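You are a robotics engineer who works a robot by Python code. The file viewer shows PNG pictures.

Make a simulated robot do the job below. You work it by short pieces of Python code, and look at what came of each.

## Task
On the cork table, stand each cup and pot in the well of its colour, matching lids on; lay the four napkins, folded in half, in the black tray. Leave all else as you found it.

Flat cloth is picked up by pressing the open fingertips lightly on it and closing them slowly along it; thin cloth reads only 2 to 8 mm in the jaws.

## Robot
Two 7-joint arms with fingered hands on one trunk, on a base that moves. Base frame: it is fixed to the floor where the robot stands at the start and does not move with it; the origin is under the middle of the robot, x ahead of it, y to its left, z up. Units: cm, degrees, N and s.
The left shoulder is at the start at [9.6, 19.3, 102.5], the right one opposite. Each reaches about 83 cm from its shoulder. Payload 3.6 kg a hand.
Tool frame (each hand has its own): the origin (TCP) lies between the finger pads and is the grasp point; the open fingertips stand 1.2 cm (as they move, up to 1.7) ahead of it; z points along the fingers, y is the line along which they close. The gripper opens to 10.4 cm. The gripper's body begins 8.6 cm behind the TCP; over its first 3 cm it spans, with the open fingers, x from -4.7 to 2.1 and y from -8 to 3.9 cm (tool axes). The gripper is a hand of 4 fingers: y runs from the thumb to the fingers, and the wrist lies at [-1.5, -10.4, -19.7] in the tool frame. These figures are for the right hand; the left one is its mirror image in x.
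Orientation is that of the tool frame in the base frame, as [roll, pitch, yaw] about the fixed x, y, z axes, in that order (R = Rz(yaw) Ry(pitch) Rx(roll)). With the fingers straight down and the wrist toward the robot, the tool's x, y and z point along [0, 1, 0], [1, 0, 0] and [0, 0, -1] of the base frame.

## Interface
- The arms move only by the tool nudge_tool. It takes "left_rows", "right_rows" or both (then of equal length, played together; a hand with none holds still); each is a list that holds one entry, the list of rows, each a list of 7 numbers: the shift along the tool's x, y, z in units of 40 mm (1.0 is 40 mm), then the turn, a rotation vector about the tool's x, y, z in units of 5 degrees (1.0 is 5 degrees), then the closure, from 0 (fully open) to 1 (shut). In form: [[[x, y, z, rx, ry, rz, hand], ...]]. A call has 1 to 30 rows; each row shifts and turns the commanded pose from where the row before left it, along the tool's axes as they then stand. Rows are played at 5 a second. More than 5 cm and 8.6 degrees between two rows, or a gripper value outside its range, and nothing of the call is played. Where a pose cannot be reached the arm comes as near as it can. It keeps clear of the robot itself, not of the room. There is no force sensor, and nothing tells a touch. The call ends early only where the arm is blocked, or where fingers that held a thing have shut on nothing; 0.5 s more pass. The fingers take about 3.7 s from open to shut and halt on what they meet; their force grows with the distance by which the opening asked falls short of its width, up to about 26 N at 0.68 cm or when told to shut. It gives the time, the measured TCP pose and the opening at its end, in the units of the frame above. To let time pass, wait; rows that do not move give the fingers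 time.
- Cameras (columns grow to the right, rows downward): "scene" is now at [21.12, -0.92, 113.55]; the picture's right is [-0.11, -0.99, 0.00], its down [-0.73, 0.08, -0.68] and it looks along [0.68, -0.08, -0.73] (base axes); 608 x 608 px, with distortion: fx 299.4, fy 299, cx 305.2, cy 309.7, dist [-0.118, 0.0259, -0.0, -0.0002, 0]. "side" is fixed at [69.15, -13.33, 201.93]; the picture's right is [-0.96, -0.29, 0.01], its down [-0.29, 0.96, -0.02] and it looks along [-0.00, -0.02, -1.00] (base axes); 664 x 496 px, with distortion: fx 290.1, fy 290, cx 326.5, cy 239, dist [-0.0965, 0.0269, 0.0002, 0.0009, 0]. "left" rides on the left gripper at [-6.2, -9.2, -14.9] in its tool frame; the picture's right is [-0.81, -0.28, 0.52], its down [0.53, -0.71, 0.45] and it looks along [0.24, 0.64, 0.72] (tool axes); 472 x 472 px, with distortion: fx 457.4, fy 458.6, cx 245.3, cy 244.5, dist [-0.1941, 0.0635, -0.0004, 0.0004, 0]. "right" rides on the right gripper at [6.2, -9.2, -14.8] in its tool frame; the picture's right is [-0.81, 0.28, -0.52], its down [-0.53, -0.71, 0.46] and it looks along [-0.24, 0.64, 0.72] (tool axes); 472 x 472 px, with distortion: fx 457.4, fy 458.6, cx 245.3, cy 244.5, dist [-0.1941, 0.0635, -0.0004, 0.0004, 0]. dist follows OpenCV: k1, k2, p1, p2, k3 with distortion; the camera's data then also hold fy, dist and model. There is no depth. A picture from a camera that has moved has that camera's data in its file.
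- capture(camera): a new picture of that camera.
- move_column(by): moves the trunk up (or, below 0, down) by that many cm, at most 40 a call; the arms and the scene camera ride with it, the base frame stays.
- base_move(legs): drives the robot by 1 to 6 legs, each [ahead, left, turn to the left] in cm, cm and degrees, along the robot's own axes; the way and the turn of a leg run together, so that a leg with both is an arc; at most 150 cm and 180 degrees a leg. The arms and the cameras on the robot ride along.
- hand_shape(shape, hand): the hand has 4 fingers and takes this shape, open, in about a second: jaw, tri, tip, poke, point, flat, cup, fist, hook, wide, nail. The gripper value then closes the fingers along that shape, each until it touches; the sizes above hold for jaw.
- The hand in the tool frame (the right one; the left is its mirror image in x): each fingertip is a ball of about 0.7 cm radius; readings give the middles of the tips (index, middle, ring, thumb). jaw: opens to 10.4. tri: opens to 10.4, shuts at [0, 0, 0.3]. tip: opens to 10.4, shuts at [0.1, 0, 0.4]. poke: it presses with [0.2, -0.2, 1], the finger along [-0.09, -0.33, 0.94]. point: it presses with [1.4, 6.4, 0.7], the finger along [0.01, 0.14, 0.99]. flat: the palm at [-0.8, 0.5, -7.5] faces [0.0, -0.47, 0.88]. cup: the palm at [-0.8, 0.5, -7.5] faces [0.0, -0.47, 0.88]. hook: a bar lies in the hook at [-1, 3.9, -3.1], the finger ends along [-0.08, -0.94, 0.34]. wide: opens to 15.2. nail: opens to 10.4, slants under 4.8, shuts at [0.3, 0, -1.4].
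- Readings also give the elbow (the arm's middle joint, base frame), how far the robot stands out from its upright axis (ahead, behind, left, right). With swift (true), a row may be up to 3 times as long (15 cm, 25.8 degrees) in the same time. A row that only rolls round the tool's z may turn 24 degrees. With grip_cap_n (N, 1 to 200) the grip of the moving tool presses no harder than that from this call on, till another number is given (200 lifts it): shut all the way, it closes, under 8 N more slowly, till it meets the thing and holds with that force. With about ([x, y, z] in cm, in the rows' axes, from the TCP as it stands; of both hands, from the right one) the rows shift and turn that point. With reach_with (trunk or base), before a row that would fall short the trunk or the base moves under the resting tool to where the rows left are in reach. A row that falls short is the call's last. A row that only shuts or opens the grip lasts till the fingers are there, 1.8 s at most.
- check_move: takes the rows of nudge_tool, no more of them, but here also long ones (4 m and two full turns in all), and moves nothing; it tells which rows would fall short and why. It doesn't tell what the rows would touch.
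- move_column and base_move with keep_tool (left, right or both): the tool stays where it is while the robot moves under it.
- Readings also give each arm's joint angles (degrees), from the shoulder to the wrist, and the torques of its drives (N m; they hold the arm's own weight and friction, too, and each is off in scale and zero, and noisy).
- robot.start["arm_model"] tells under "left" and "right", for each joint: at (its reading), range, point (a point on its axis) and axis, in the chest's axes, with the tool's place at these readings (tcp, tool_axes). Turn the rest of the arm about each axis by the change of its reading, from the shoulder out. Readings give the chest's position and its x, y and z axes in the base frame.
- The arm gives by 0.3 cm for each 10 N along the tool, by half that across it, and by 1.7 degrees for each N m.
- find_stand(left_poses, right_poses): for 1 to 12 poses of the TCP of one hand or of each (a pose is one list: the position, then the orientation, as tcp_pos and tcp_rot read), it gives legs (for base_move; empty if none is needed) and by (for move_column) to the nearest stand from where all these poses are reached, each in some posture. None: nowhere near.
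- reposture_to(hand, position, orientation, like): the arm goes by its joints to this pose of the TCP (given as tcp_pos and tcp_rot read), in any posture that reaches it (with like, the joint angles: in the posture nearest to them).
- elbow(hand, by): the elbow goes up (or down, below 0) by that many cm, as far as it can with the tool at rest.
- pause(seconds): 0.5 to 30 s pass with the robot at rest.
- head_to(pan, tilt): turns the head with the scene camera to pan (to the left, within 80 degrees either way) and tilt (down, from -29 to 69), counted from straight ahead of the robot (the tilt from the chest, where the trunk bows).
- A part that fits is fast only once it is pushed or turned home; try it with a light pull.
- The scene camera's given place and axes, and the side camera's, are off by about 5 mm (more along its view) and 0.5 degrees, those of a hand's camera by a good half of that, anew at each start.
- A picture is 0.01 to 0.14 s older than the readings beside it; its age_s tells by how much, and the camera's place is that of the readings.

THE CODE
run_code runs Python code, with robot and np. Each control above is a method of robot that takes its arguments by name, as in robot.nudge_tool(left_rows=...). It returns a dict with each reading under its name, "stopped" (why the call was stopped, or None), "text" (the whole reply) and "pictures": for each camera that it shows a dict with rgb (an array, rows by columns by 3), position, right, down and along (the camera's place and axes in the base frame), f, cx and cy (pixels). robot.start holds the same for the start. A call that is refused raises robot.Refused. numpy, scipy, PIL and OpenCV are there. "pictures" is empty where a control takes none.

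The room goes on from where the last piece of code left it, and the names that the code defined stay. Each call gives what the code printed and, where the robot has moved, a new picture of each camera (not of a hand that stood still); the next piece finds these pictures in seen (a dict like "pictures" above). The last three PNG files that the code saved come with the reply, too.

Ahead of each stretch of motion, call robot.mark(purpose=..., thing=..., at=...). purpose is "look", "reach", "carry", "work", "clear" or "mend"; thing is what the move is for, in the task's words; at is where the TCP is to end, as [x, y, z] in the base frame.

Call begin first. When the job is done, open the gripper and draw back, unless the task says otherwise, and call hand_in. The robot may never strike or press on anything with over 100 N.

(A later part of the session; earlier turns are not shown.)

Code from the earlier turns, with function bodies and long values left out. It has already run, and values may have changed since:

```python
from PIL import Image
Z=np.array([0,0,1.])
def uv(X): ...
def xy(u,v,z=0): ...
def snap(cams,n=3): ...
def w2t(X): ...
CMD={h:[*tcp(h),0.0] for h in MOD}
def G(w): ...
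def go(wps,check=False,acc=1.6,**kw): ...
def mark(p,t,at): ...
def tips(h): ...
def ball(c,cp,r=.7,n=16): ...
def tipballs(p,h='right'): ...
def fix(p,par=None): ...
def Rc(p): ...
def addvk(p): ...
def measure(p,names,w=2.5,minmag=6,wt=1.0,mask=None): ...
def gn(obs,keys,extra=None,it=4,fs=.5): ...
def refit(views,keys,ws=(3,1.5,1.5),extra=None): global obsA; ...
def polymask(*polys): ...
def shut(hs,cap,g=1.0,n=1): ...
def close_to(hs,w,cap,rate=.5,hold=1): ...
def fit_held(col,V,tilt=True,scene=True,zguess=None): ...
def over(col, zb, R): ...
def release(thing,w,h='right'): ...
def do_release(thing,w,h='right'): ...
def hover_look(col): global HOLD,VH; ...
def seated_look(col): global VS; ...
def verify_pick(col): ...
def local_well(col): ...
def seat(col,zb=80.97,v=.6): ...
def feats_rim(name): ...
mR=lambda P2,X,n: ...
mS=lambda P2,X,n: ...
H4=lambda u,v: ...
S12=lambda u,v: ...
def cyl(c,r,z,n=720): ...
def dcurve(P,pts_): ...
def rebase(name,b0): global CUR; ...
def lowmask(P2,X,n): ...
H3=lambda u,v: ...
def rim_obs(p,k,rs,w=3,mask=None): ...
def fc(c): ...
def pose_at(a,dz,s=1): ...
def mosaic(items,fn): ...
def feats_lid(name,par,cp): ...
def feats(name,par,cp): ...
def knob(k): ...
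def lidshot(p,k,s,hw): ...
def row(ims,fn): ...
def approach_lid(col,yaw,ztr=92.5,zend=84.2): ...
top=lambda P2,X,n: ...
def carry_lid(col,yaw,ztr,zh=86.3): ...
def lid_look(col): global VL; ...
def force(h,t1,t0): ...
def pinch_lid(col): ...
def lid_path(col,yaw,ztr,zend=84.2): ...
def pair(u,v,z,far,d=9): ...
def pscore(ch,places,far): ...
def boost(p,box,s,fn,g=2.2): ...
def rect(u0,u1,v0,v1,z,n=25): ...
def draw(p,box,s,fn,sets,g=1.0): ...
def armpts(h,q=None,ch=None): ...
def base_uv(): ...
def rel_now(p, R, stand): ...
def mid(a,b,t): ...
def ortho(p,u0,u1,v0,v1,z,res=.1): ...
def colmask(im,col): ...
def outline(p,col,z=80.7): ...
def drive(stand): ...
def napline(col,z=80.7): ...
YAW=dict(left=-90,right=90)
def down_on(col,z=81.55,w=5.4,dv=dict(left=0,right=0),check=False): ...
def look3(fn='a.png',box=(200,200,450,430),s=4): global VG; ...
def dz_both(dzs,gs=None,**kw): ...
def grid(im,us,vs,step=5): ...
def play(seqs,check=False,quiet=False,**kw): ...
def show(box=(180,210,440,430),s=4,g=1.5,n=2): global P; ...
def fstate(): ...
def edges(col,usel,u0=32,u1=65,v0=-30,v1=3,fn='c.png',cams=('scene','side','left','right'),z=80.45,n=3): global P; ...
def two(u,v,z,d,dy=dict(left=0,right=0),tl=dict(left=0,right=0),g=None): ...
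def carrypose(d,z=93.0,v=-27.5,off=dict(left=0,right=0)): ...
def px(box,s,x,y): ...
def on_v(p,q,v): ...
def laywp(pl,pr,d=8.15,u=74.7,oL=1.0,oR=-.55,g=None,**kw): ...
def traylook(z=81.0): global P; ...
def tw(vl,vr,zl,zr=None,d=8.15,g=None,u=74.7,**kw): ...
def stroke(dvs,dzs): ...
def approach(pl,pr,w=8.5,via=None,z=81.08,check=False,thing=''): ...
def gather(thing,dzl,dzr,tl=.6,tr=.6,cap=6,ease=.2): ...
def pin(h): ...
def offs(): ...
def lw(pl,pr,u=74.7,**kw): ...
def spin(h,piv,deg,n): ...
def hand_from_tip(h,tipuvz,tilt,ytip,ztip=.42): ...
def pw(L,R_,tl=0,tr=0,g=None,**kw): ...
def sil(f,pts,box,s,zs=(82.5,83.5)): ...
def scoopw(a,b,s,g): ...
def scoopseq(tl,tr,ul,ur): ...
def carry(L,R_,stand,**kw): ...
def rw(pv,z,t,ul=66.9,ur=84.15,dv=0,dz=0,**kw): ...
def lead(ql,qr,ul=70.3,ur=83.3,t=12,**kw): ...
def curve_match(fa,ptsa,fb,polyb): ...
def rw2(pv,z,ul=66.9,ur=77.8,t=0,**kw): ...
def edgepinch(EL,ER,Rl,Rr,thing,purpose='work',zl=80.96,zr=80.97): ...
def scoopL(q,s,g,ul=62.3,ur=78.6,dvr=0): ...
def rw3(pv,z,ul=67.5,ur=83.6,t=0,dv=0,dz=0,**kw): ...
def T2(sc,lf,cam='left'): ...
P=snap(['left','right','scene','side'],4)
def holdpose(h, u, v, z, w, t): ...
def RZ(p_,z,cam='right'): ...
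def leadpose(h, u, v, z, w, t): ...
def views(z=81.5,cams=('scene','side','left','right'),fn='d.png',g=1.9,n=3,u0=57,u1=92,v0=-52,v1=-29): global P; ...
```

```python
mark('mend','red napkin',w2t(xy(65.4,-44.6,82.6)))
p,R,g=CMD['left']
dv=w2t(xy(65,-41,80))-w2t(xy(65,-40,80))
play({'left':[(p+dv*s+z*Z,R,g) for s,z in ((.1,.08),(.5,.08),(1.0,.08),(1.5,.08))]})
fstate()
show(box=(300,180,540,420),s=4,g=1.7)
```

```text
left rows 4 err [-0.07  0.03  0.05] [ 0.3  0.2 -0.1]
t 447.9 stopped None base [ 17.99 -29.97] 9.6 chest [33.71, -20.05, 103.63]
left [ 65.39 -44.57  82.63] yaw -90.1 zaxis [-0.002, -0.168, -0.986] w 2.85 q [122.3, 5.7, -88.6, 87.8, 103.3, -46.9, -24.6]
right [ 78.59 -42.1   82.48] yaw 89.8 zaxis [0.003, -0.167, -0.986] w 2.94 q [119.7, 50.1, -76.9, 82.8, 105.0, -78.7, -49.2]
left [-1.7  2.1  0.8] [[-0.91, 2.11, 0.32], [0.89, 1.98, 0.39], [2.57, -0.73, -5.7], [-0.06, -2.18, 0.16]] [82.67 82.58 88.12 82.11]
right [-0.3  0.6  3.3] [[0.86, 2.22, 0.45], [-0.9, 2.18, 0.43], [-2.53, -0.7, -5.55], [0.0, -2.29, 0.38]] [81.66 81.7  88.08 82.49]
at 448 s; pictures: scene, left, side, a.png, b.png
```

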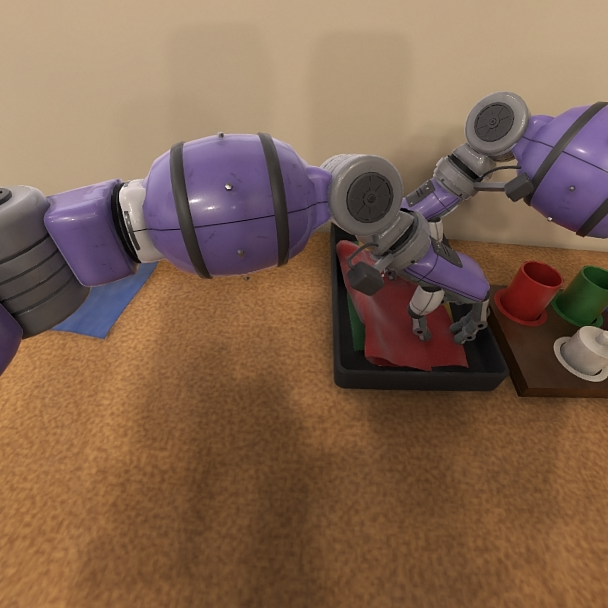

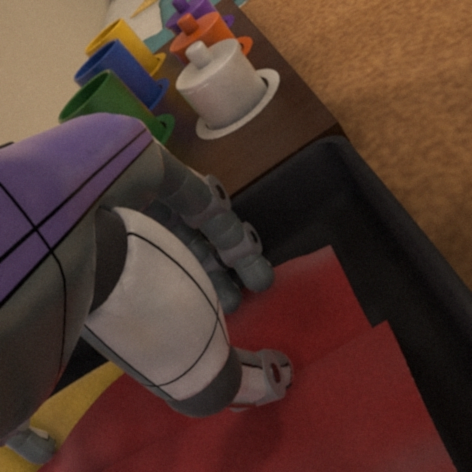

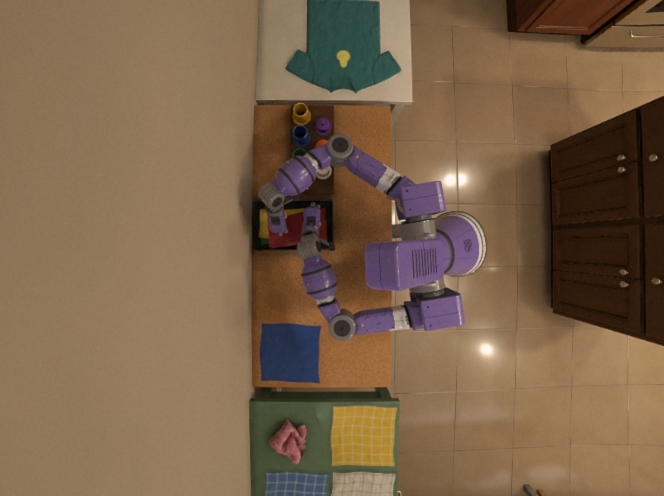

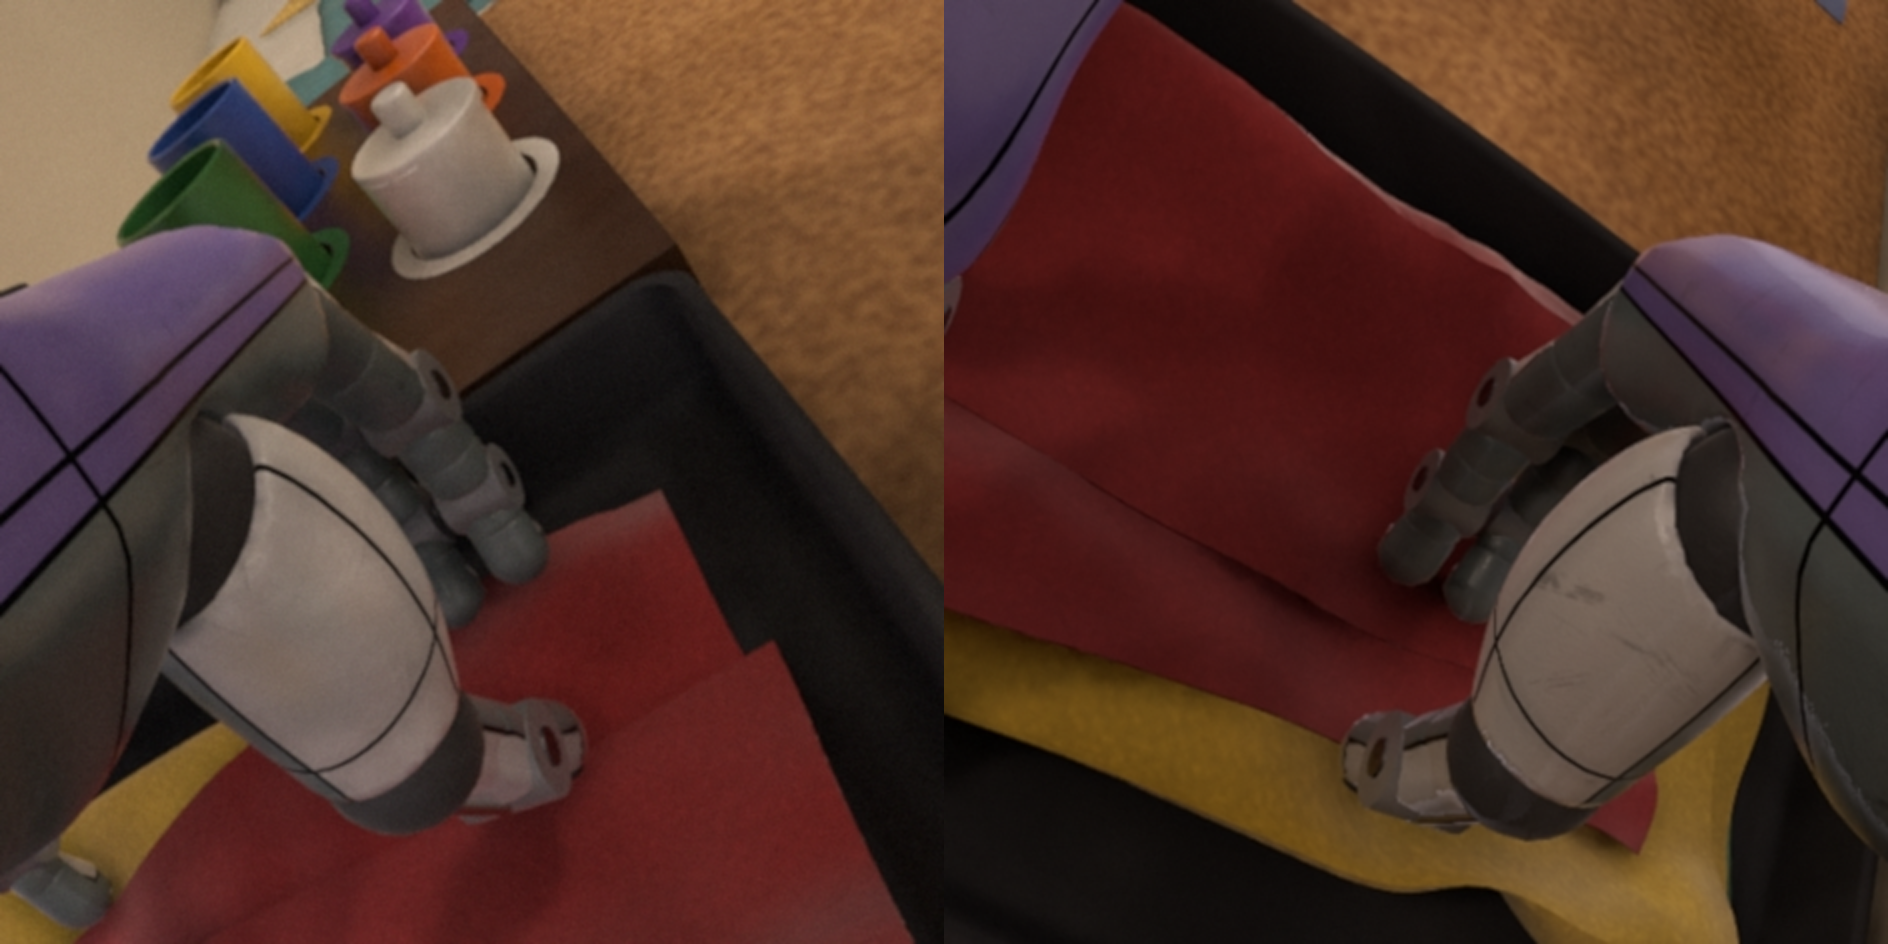

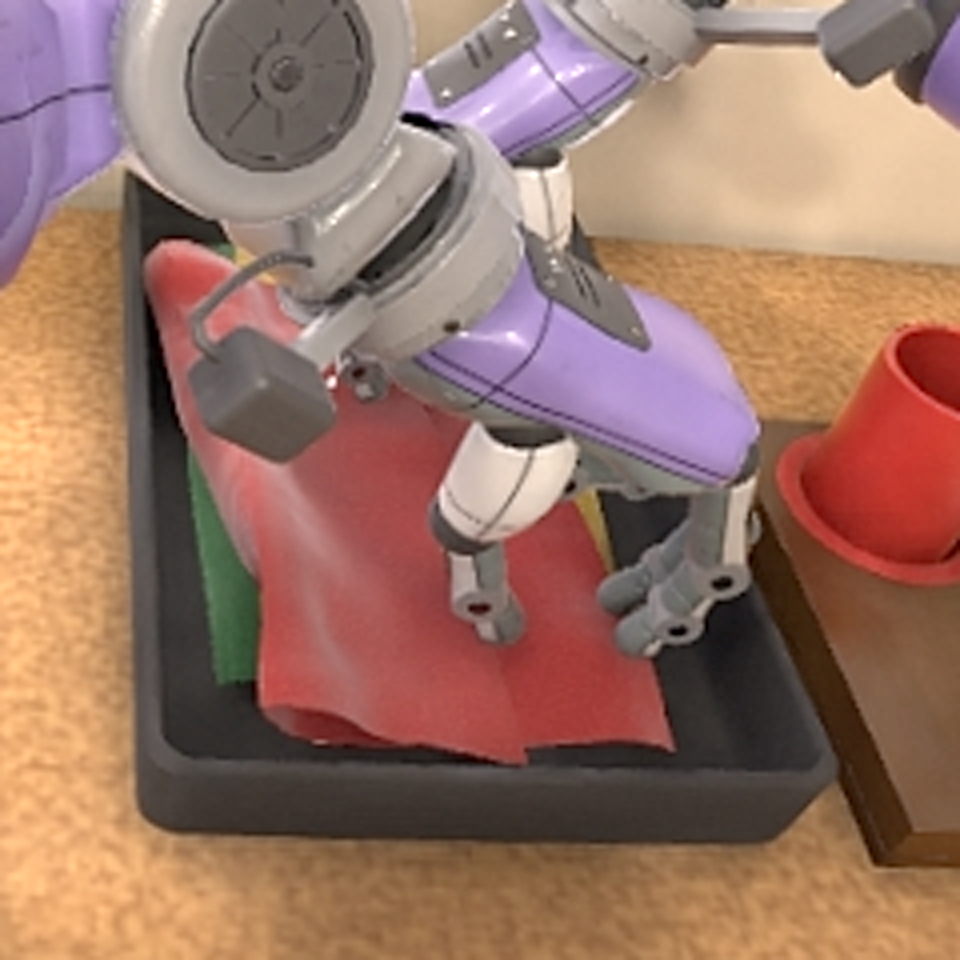

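```python
mark('mend','red napkin',w2t(xy(72,-44.8,82.5)))
pl,Rl,gl=CMD['left']; pr,Rr,gr=CMD['right']
fs=[0,.12,.34,.6,.84,1.0]
play({'left':[(pl+dv*.7*s-.27*Z,Rl,gl) for s in fs],'right':[(pr+dv*2.2*s,Rr,gr) for s in fs]})
fstate()
# rise and go over to the fold
def midpose(h,u,v,z,w,t):
    p,R=hand_from_tip(h,(u,v,z),t if h=='left' else -t,0,.38); return (p,R,G(w))
wps=[dict(left=(CMD['left'][0]+1.2*Z,None,None),right=(CMD['right'][0]+1.2*Z,None,None),v=1.2,b=.6),
     dict(left=midpose('left',65.8,-41.5,86.3,3.3,4),right=midpose('right',79.2,-41,86.8,3.3,2),v=2.0,b=1.5),
     dict(left=midpose('left',66.0,-37.0,86.6,3.3,0),right=midpose('right',79.4,-36.6,87.0,3.3,0),v=2.0)]
mark('mend','red napkin',w2t(xy(72.7,-36.8,87)))
go(wps)
show(box=(300,180,540,420),s=4,g=1.7)
views(z=82.5)
```

```text
left rows 6 err [-0.06  0.06  0.11] [ 0.3  0.1 -0.1]
right rows 6 err [-0.01 -0.01  0.05] [ 0.3 -0.1 -0.2]
t 449.6 stopped None base [ 17.99 -29.97] 9.6 chest [33.69, -20.03, 103.65]
left [ 65.41 -45.25  82.42] yaw -90.1 zaxis [-0.0, -0.168, -0.986] w 2.88 q [122.0, 4.4, -88.7, 86.8, 102.9, -46.8, -24.4]
right [ 78.56 -44.29  82.46] yaw 89.8 zaxis [0.003, -0.168, -0.986] w 3.07 q [120.3, 52.7, -78.0, 82.5, 106.5, -79.0, -51.9]
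left [-1.9  2.9  3.8] [[-0.91, 2.11, 0.32], [0.89, 1.98, 0.39], [2.47, -0.61, -5.57], [-0.06, -2.18, 0.16]] [82.46 82.37 87.81 81.89]
right [-0.3  0.2  3.2] [[0.92, 2.21, 0.41], [-0.9, 2.18, 0.43], [-2.53, -0.7, -5.55], [0.0, -2.29, 0.38]] [81.68 81.67 88.06 82.47]
left rows 7 err [ 0.02 -0.03  0.01] [-0.  -0.2  0. ]
right rows 7 err [-0.   -0.06  0.01] [-0.2  0.3 -0.1]
at 451 s; pictures: scene, right, left, side, a.png, b.png, d.png
```

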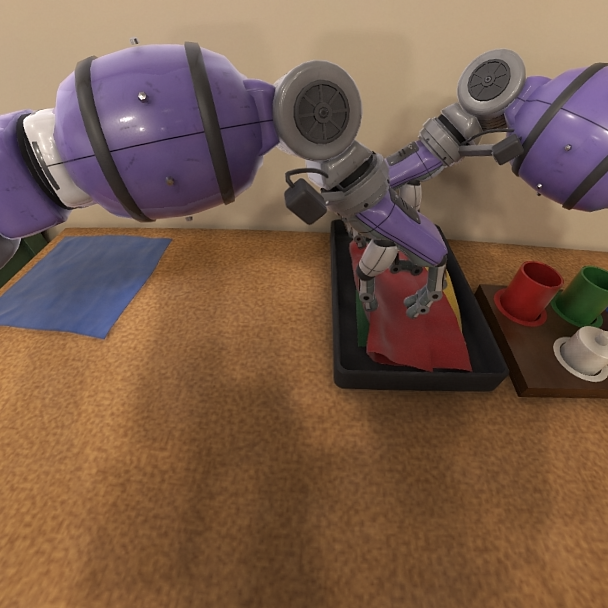

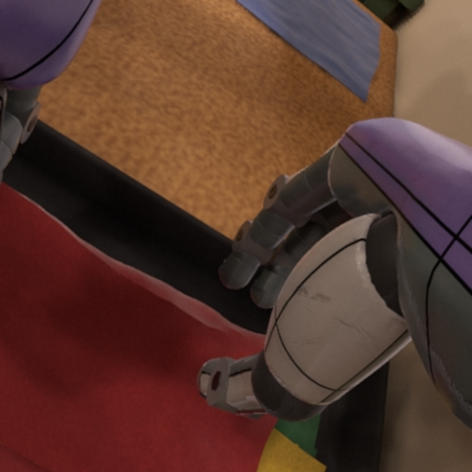

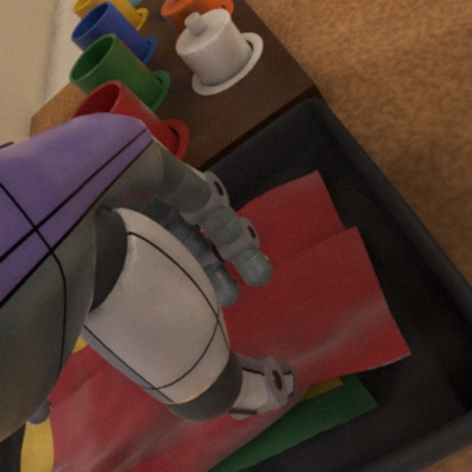

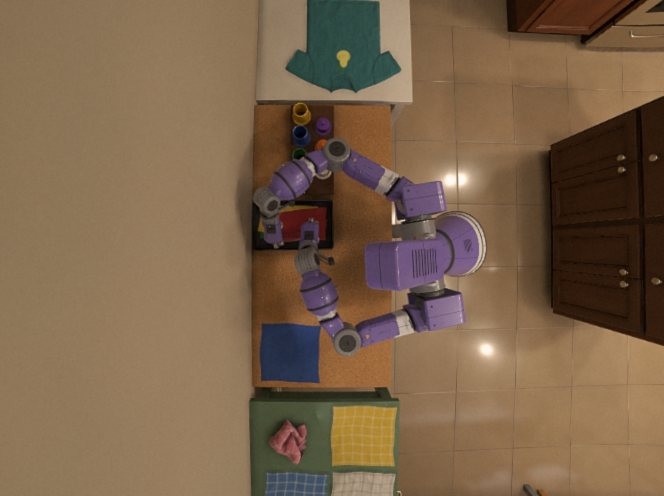

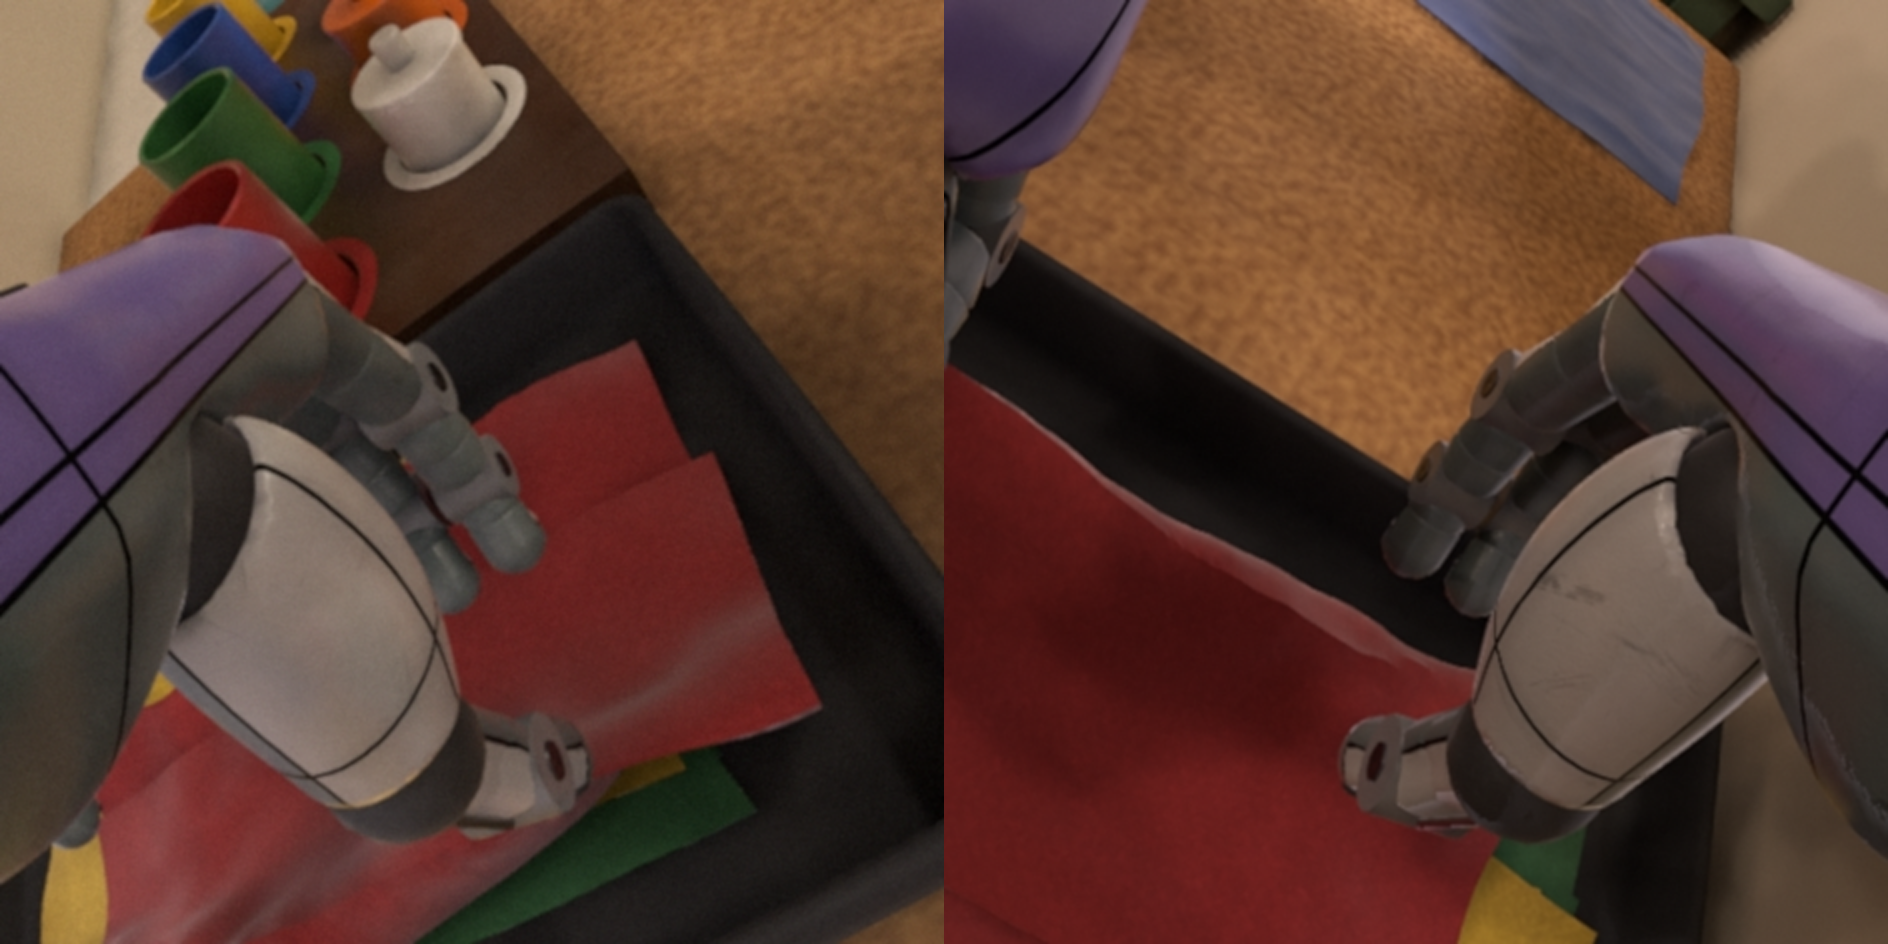

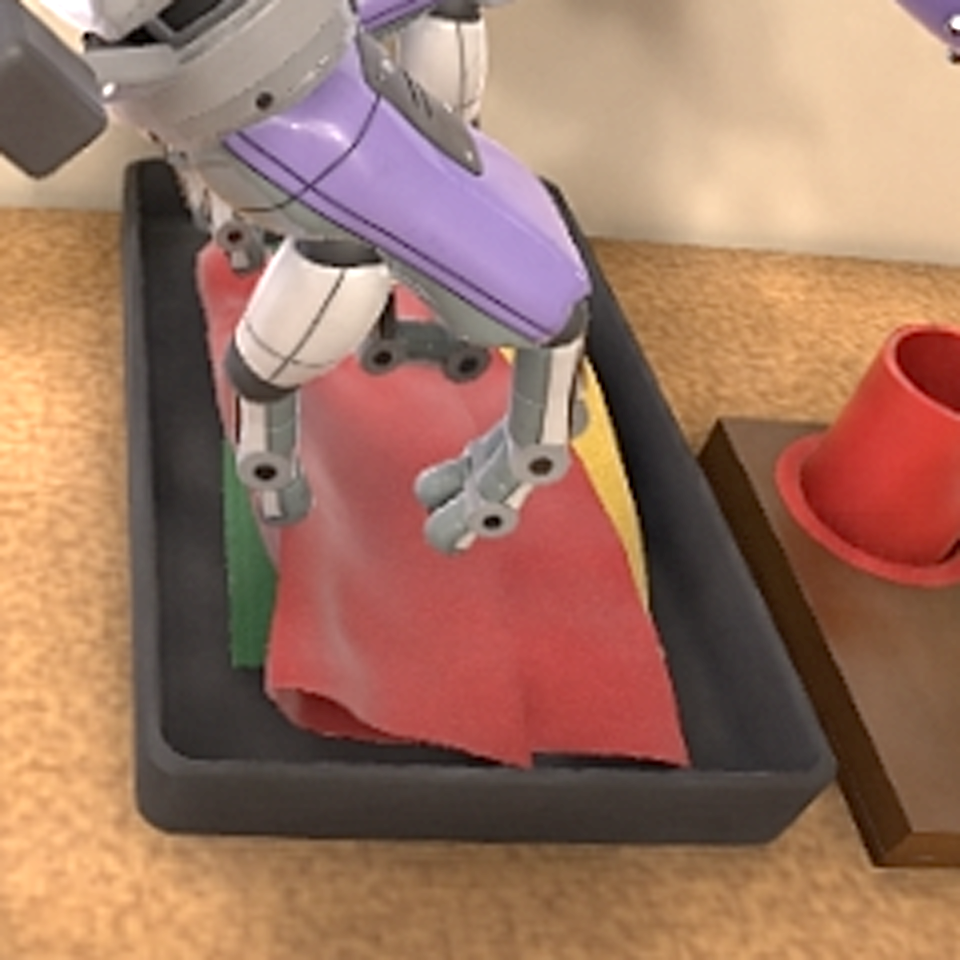

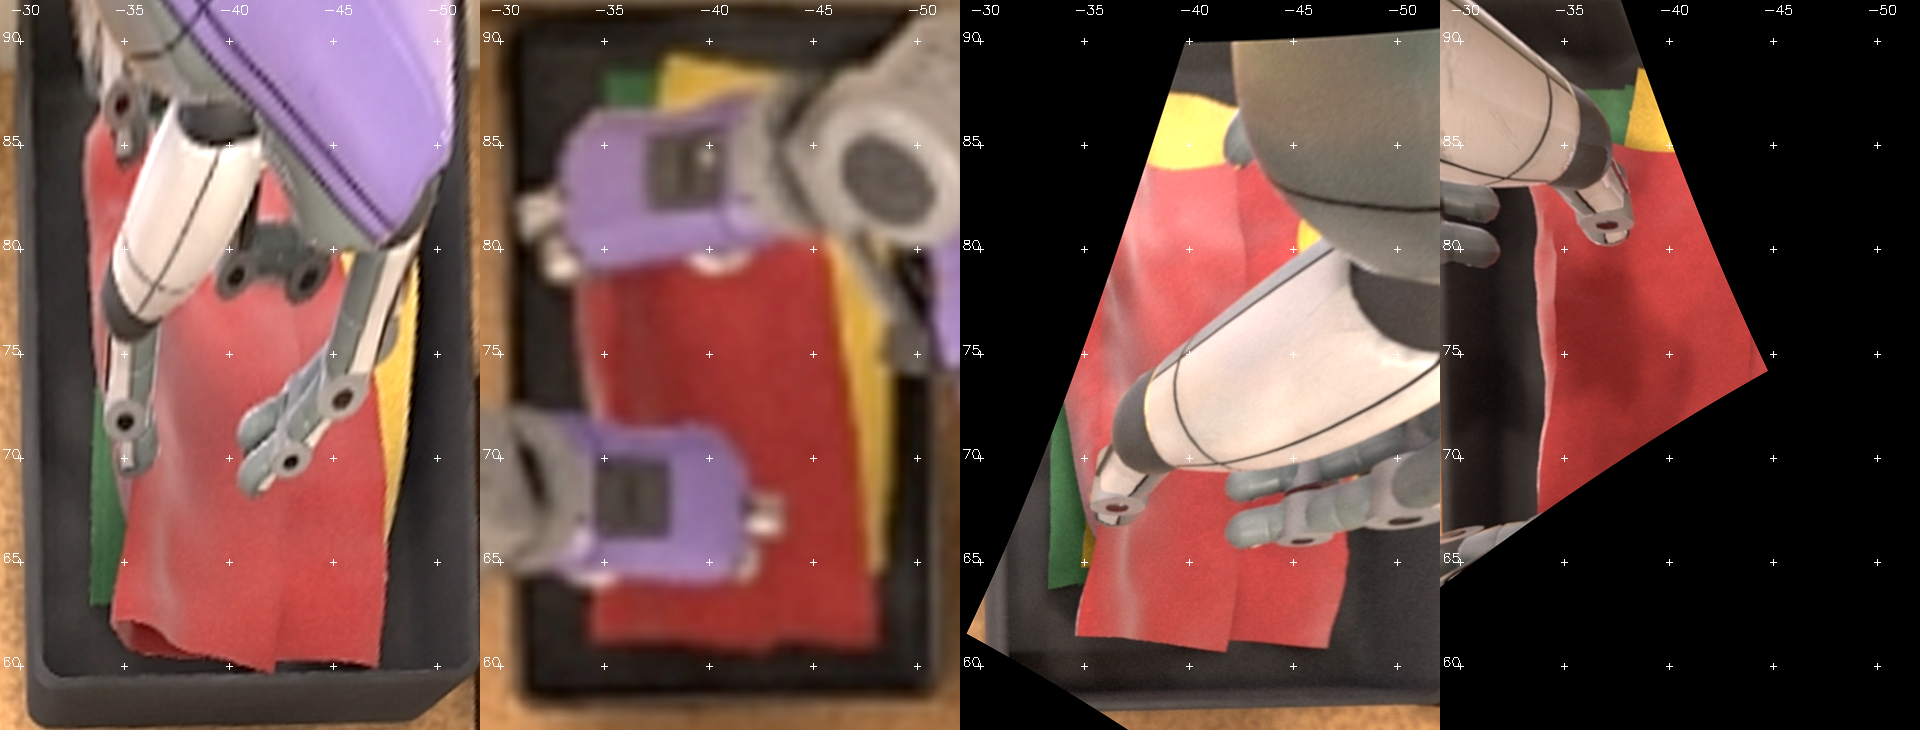

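```python
print('idx tip',T2((447,530),(510,538)),[uv(t).round(2) for t in tips('left')])
print('idx dist',T2((493,521),(503,465)))
print('idx mid',T2((540,466),(435,378)))
print('thumb dist',T2((264,471),(555,762)))
print('right thumb',[uv(t).round(2) for t in tips('right')])
print('fold near',T2((266,688),(820,708)),'top',T2((530,767),(712,453)),'bot',T2((690,765),(637,341)))
print('green corner',T2((232,665),(757,810)))
# rim of left wall
for p_ in ((1020,240),(1200,355),(1410,480)): print(RZ(p_,84))
```

```text
idx tip (array([ 64.8, -39.7,  86.7]), [array([ 0.7, -0.7]), array([2.3, 1.6])]) [array([ 65.1 , -39.48,  86.57]), array([ 66.97, -39.41,  86.51]), array([ 68.49, -36.31,  92.48]), array([ 66.06, -34.55,  86.71])]
idx dist (array([ 64. , -40.5,  87.9]), [array([ 0.2, -0.2]), array([0.7, 0.4])])
idx mid (array([ 63.9, -41.1,  90.4]), [array([ 0.2, -0.3]), array([0.8, 0.4])])
thumb dist (array([ 64.7, -33.6,  88.9]), [array([ 0.7, -0.4]), array([2.2, 2.1])])
right thumb [array([ 78.44, -34.38,  87.  ]), array([ 80.19, -34.24,  86.96]), array([ 81.96, -37.35,  92.93]), array([ 79.38, -38.98,  86.97])]
fold near (array([ 61.2, -34.3,  83.1]), [array([ 1.3, -0.4]), array([2.7, 3. ])]) top (array([ 60.5, -43.4,  80.1]), [array([ 0.9, -0.6]), array([1.9, 1.5])]) bot (array([ 60.6, -48.9,  80.2]), [array([ 0.3, -0.3]), array([0.7, 0.4])])
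green corner (array([ 63.7, -33.7,  80.7]), [array([ 1.2, -0.4]), array([2.5, 3. ])])
[ 66.8 -30.4  84. ]
[ 72.2 -30.3  84. ]
[ 78.6 -30.   84. ]
at 451 s; pictures: none, as the robot has not moved
```

```python
mark('mend','red napkin',w2t(xy(72,-35.6,82.5)))
wps=[dict(left=leadpose('left',64.4,-33.6,84.0,2.9,5),right=leadpose('right',79.8,-32.8,84.4,2.8,2),v=1.5,b=.6),
     dict(left=leadpose('left',64.3,-33.7,82.6,2.9,5),right=leadpose('right',79.8,-32.9,82.9,2.8,3),v=.8,b=.3),
     dict(left=leadpose('left',64.3,-33.8,81.85,2.9,5),right=leadpose('right',79.8,-33.1,82.0,2.8,4),v=.5)]
go(wps)
show(box=(300,180,540,420),s=4,g=1.7)
for h in YAW: print(h,[uv(t).round(2) for t in tips(h)])
```

```text
left rows 6 err [-0.01 -0.06  0.01] [ 0.2 -0.   0. ]
right rows 6 err [-0.01 -0.2   0.16] [ 0.4  0.2 -0.1]
left [array([ 63.43, -38.15,  82.26]), array([ 65.24, -38.28,  82.28]), array([ 66.77, -34.85,  87.84]), array([ 64.28, -33.73,  81.89])]
right [array([ 78.82, -33.3 ,  82.19]), array([ 80.75, -33.53,  82.24]), array([ 82.36, -35.74,  88.36]), array([ 79.74, -37.63,  82.59])]
at 453 s; pictures: scene, right, left, side, a.png, b.png
```

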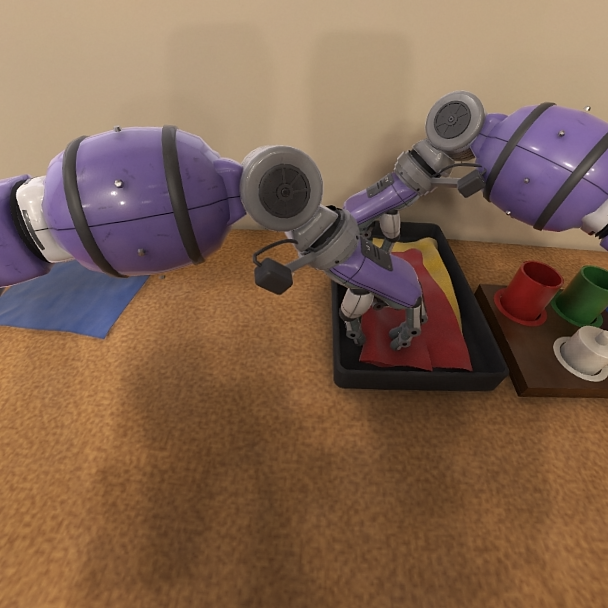

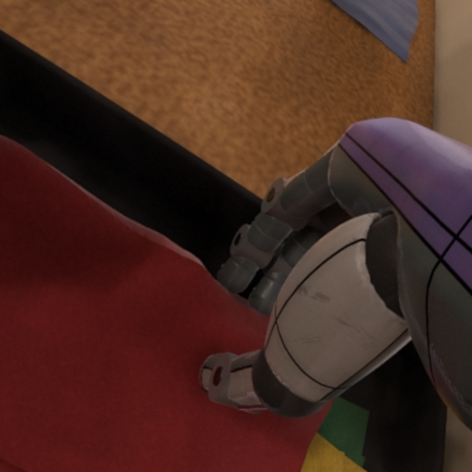

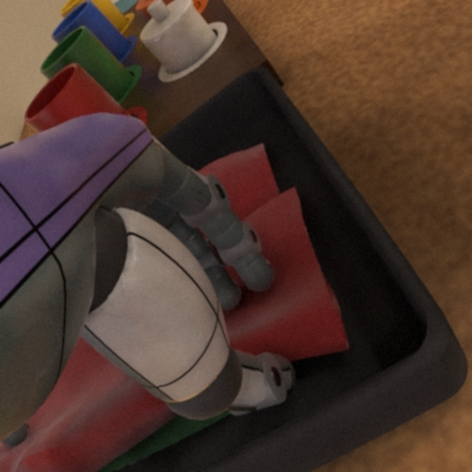

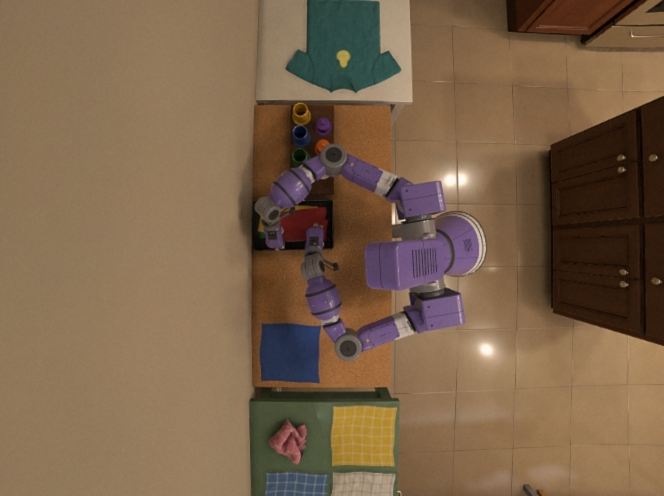

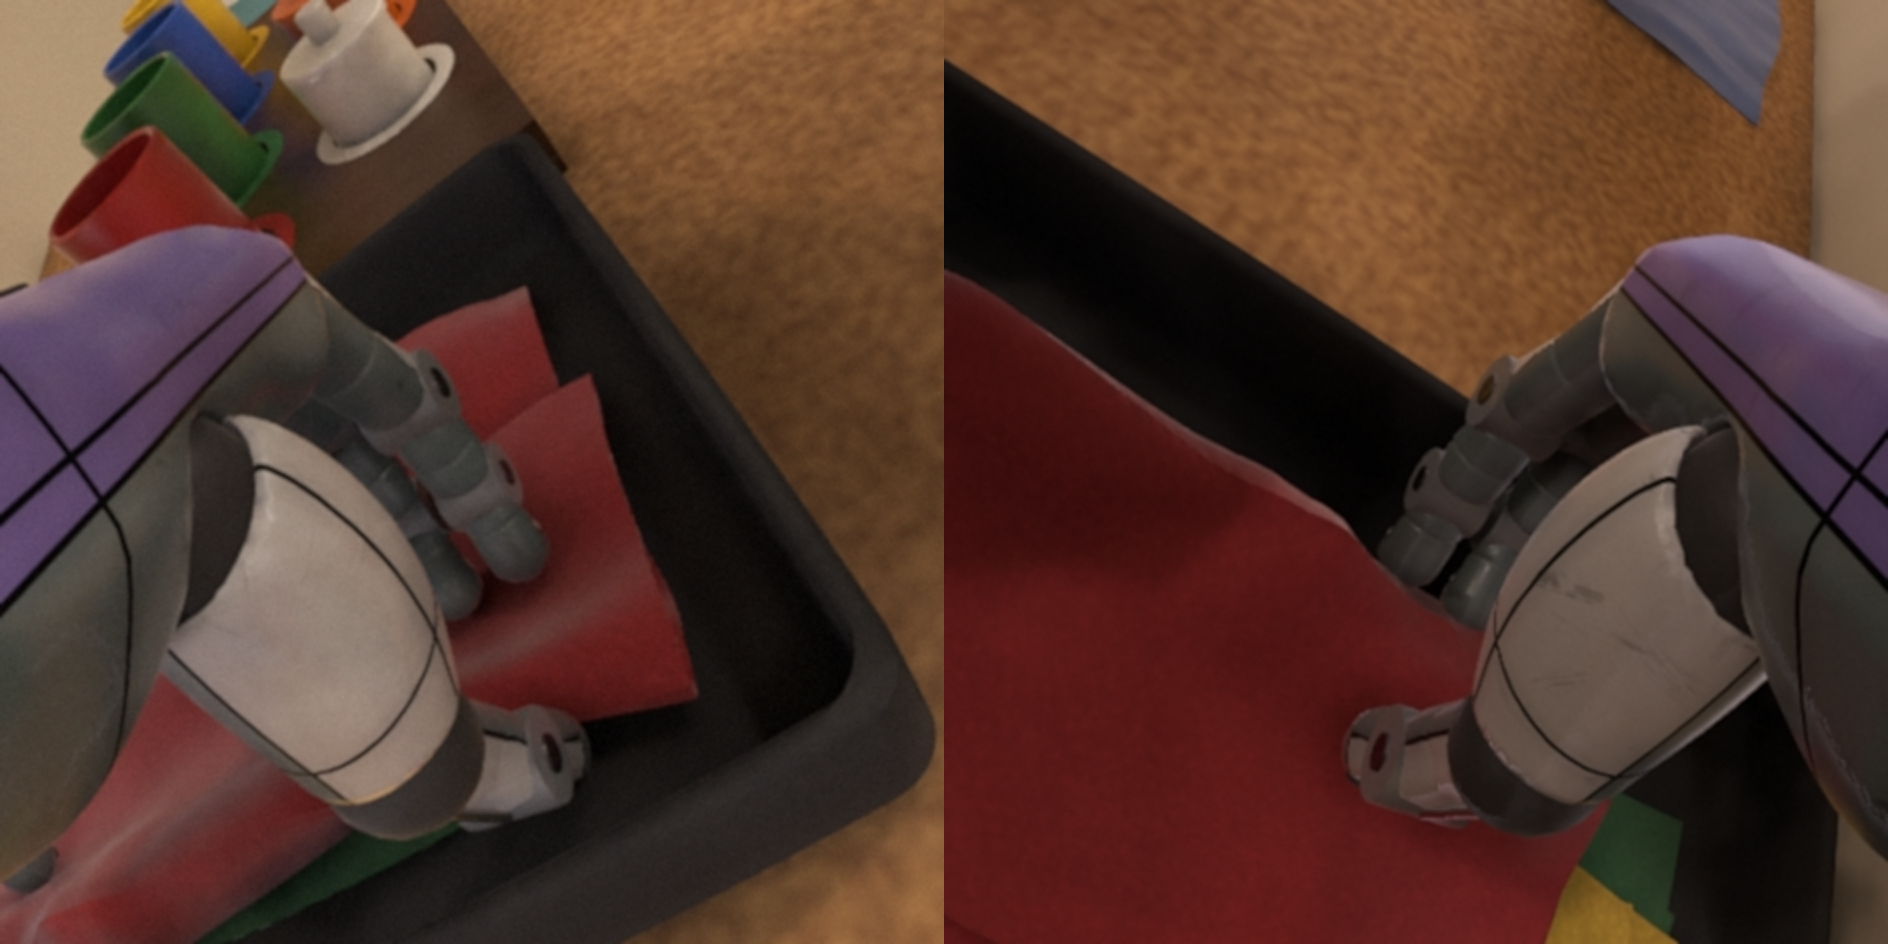

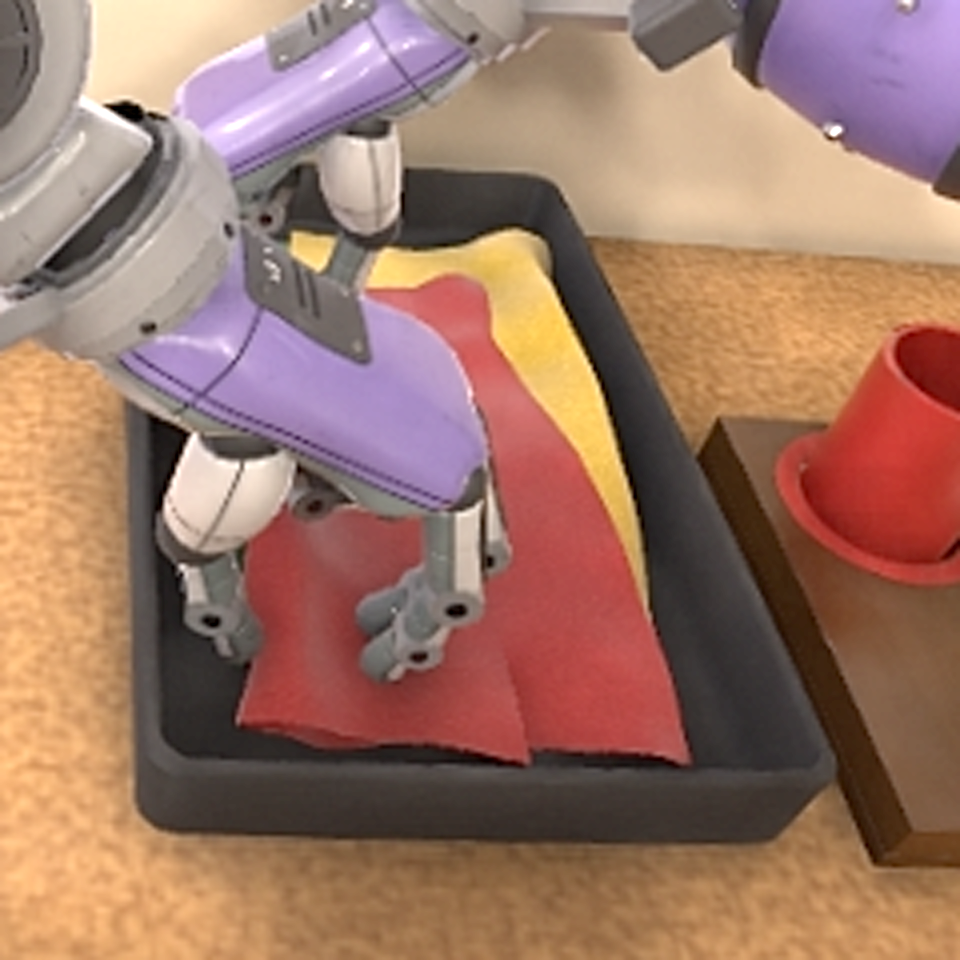

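```python
mark('mend','red napkin',w2t(xy(72,-35.8,82.8)))
rows={}
for h,sh,up in (('left',.1,.3),('right',.35,.4)):
    p,R,g=CMD[h]
    rows[h]=[(p+dv*sh*f+up*f2*Z,R,1.0) for f,f2 in ((.3,.02),(.6,.1),(.8,.25),(1,.5),(1,.8),(1,.95),(1,1),(1,1.02))]
play(rows,grip_cap_n=6)
fstate()
show(box=(300,180,540,420),s=4,g=1.7)
for h in YAW: print(h,[uv(t).round(2) for t in tips(h)])
```

```text
left rows 8 err [ 0.03 -0.03 -0.06] [ 0.2 -0.1  0. ]
right rows 8 err [-0.08 -0.08  0.01] [0.  0.2 0. ]
t 455.2 stopped None base [ 17.99 -29.97] 9.6 chest [33.73, -20.04, 103.62]
left [ 64.3  -36.14  82.67] yaw -90.0 zaxis [0.004, -0.084, -0.996] w 0.0 q [124.7, 18.2, -89.5, 98.9, 104.2, -51.1, -24.7]
right [ 79.7  -35.68  82.96] yaw 90.0 zaxis [-0.003, -0.068, -0.998] w 0.0 q [119.5, 43.0, -76.5, 78.5, 107.2, -74.4, -47.6]
left [-1.1  1.5  1.7] [[-0.93, 0.23, 0.4], [0.89, 0.48, 0.52], [2.5, -0.69, -5.67], [0.05, -1.01, 0.39]] [82.29 82.2  88.27 82.2 ]
right [-0.7  0.4 -0.8] [[0.85, 0.15, 0.35], [-0.68, 0.16, 0.53], [-2.53, -0.71, -5.96], [-0.06, -0.98, 0.43]] [82.6  82.42 88.95 82.6 ]
left [array([ 63.4 , -36.35,  82.29]), array([ 65.22, -36.61,  82.2 ]), array([ 66.81, -34.92,  88.27]), array([ 64.38, -35.11,  82.2 ])]
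right [array([ 78.87, -35.49,  82.6 ]), array([ 80.4 , -35.49,  82.42]), array([ 82.28, -35.92,  88.95]), array([ 79.79, -36.62,  82.6 ])]
at 455 s; pictures: scene, right, left, side, a.png, b.png
```

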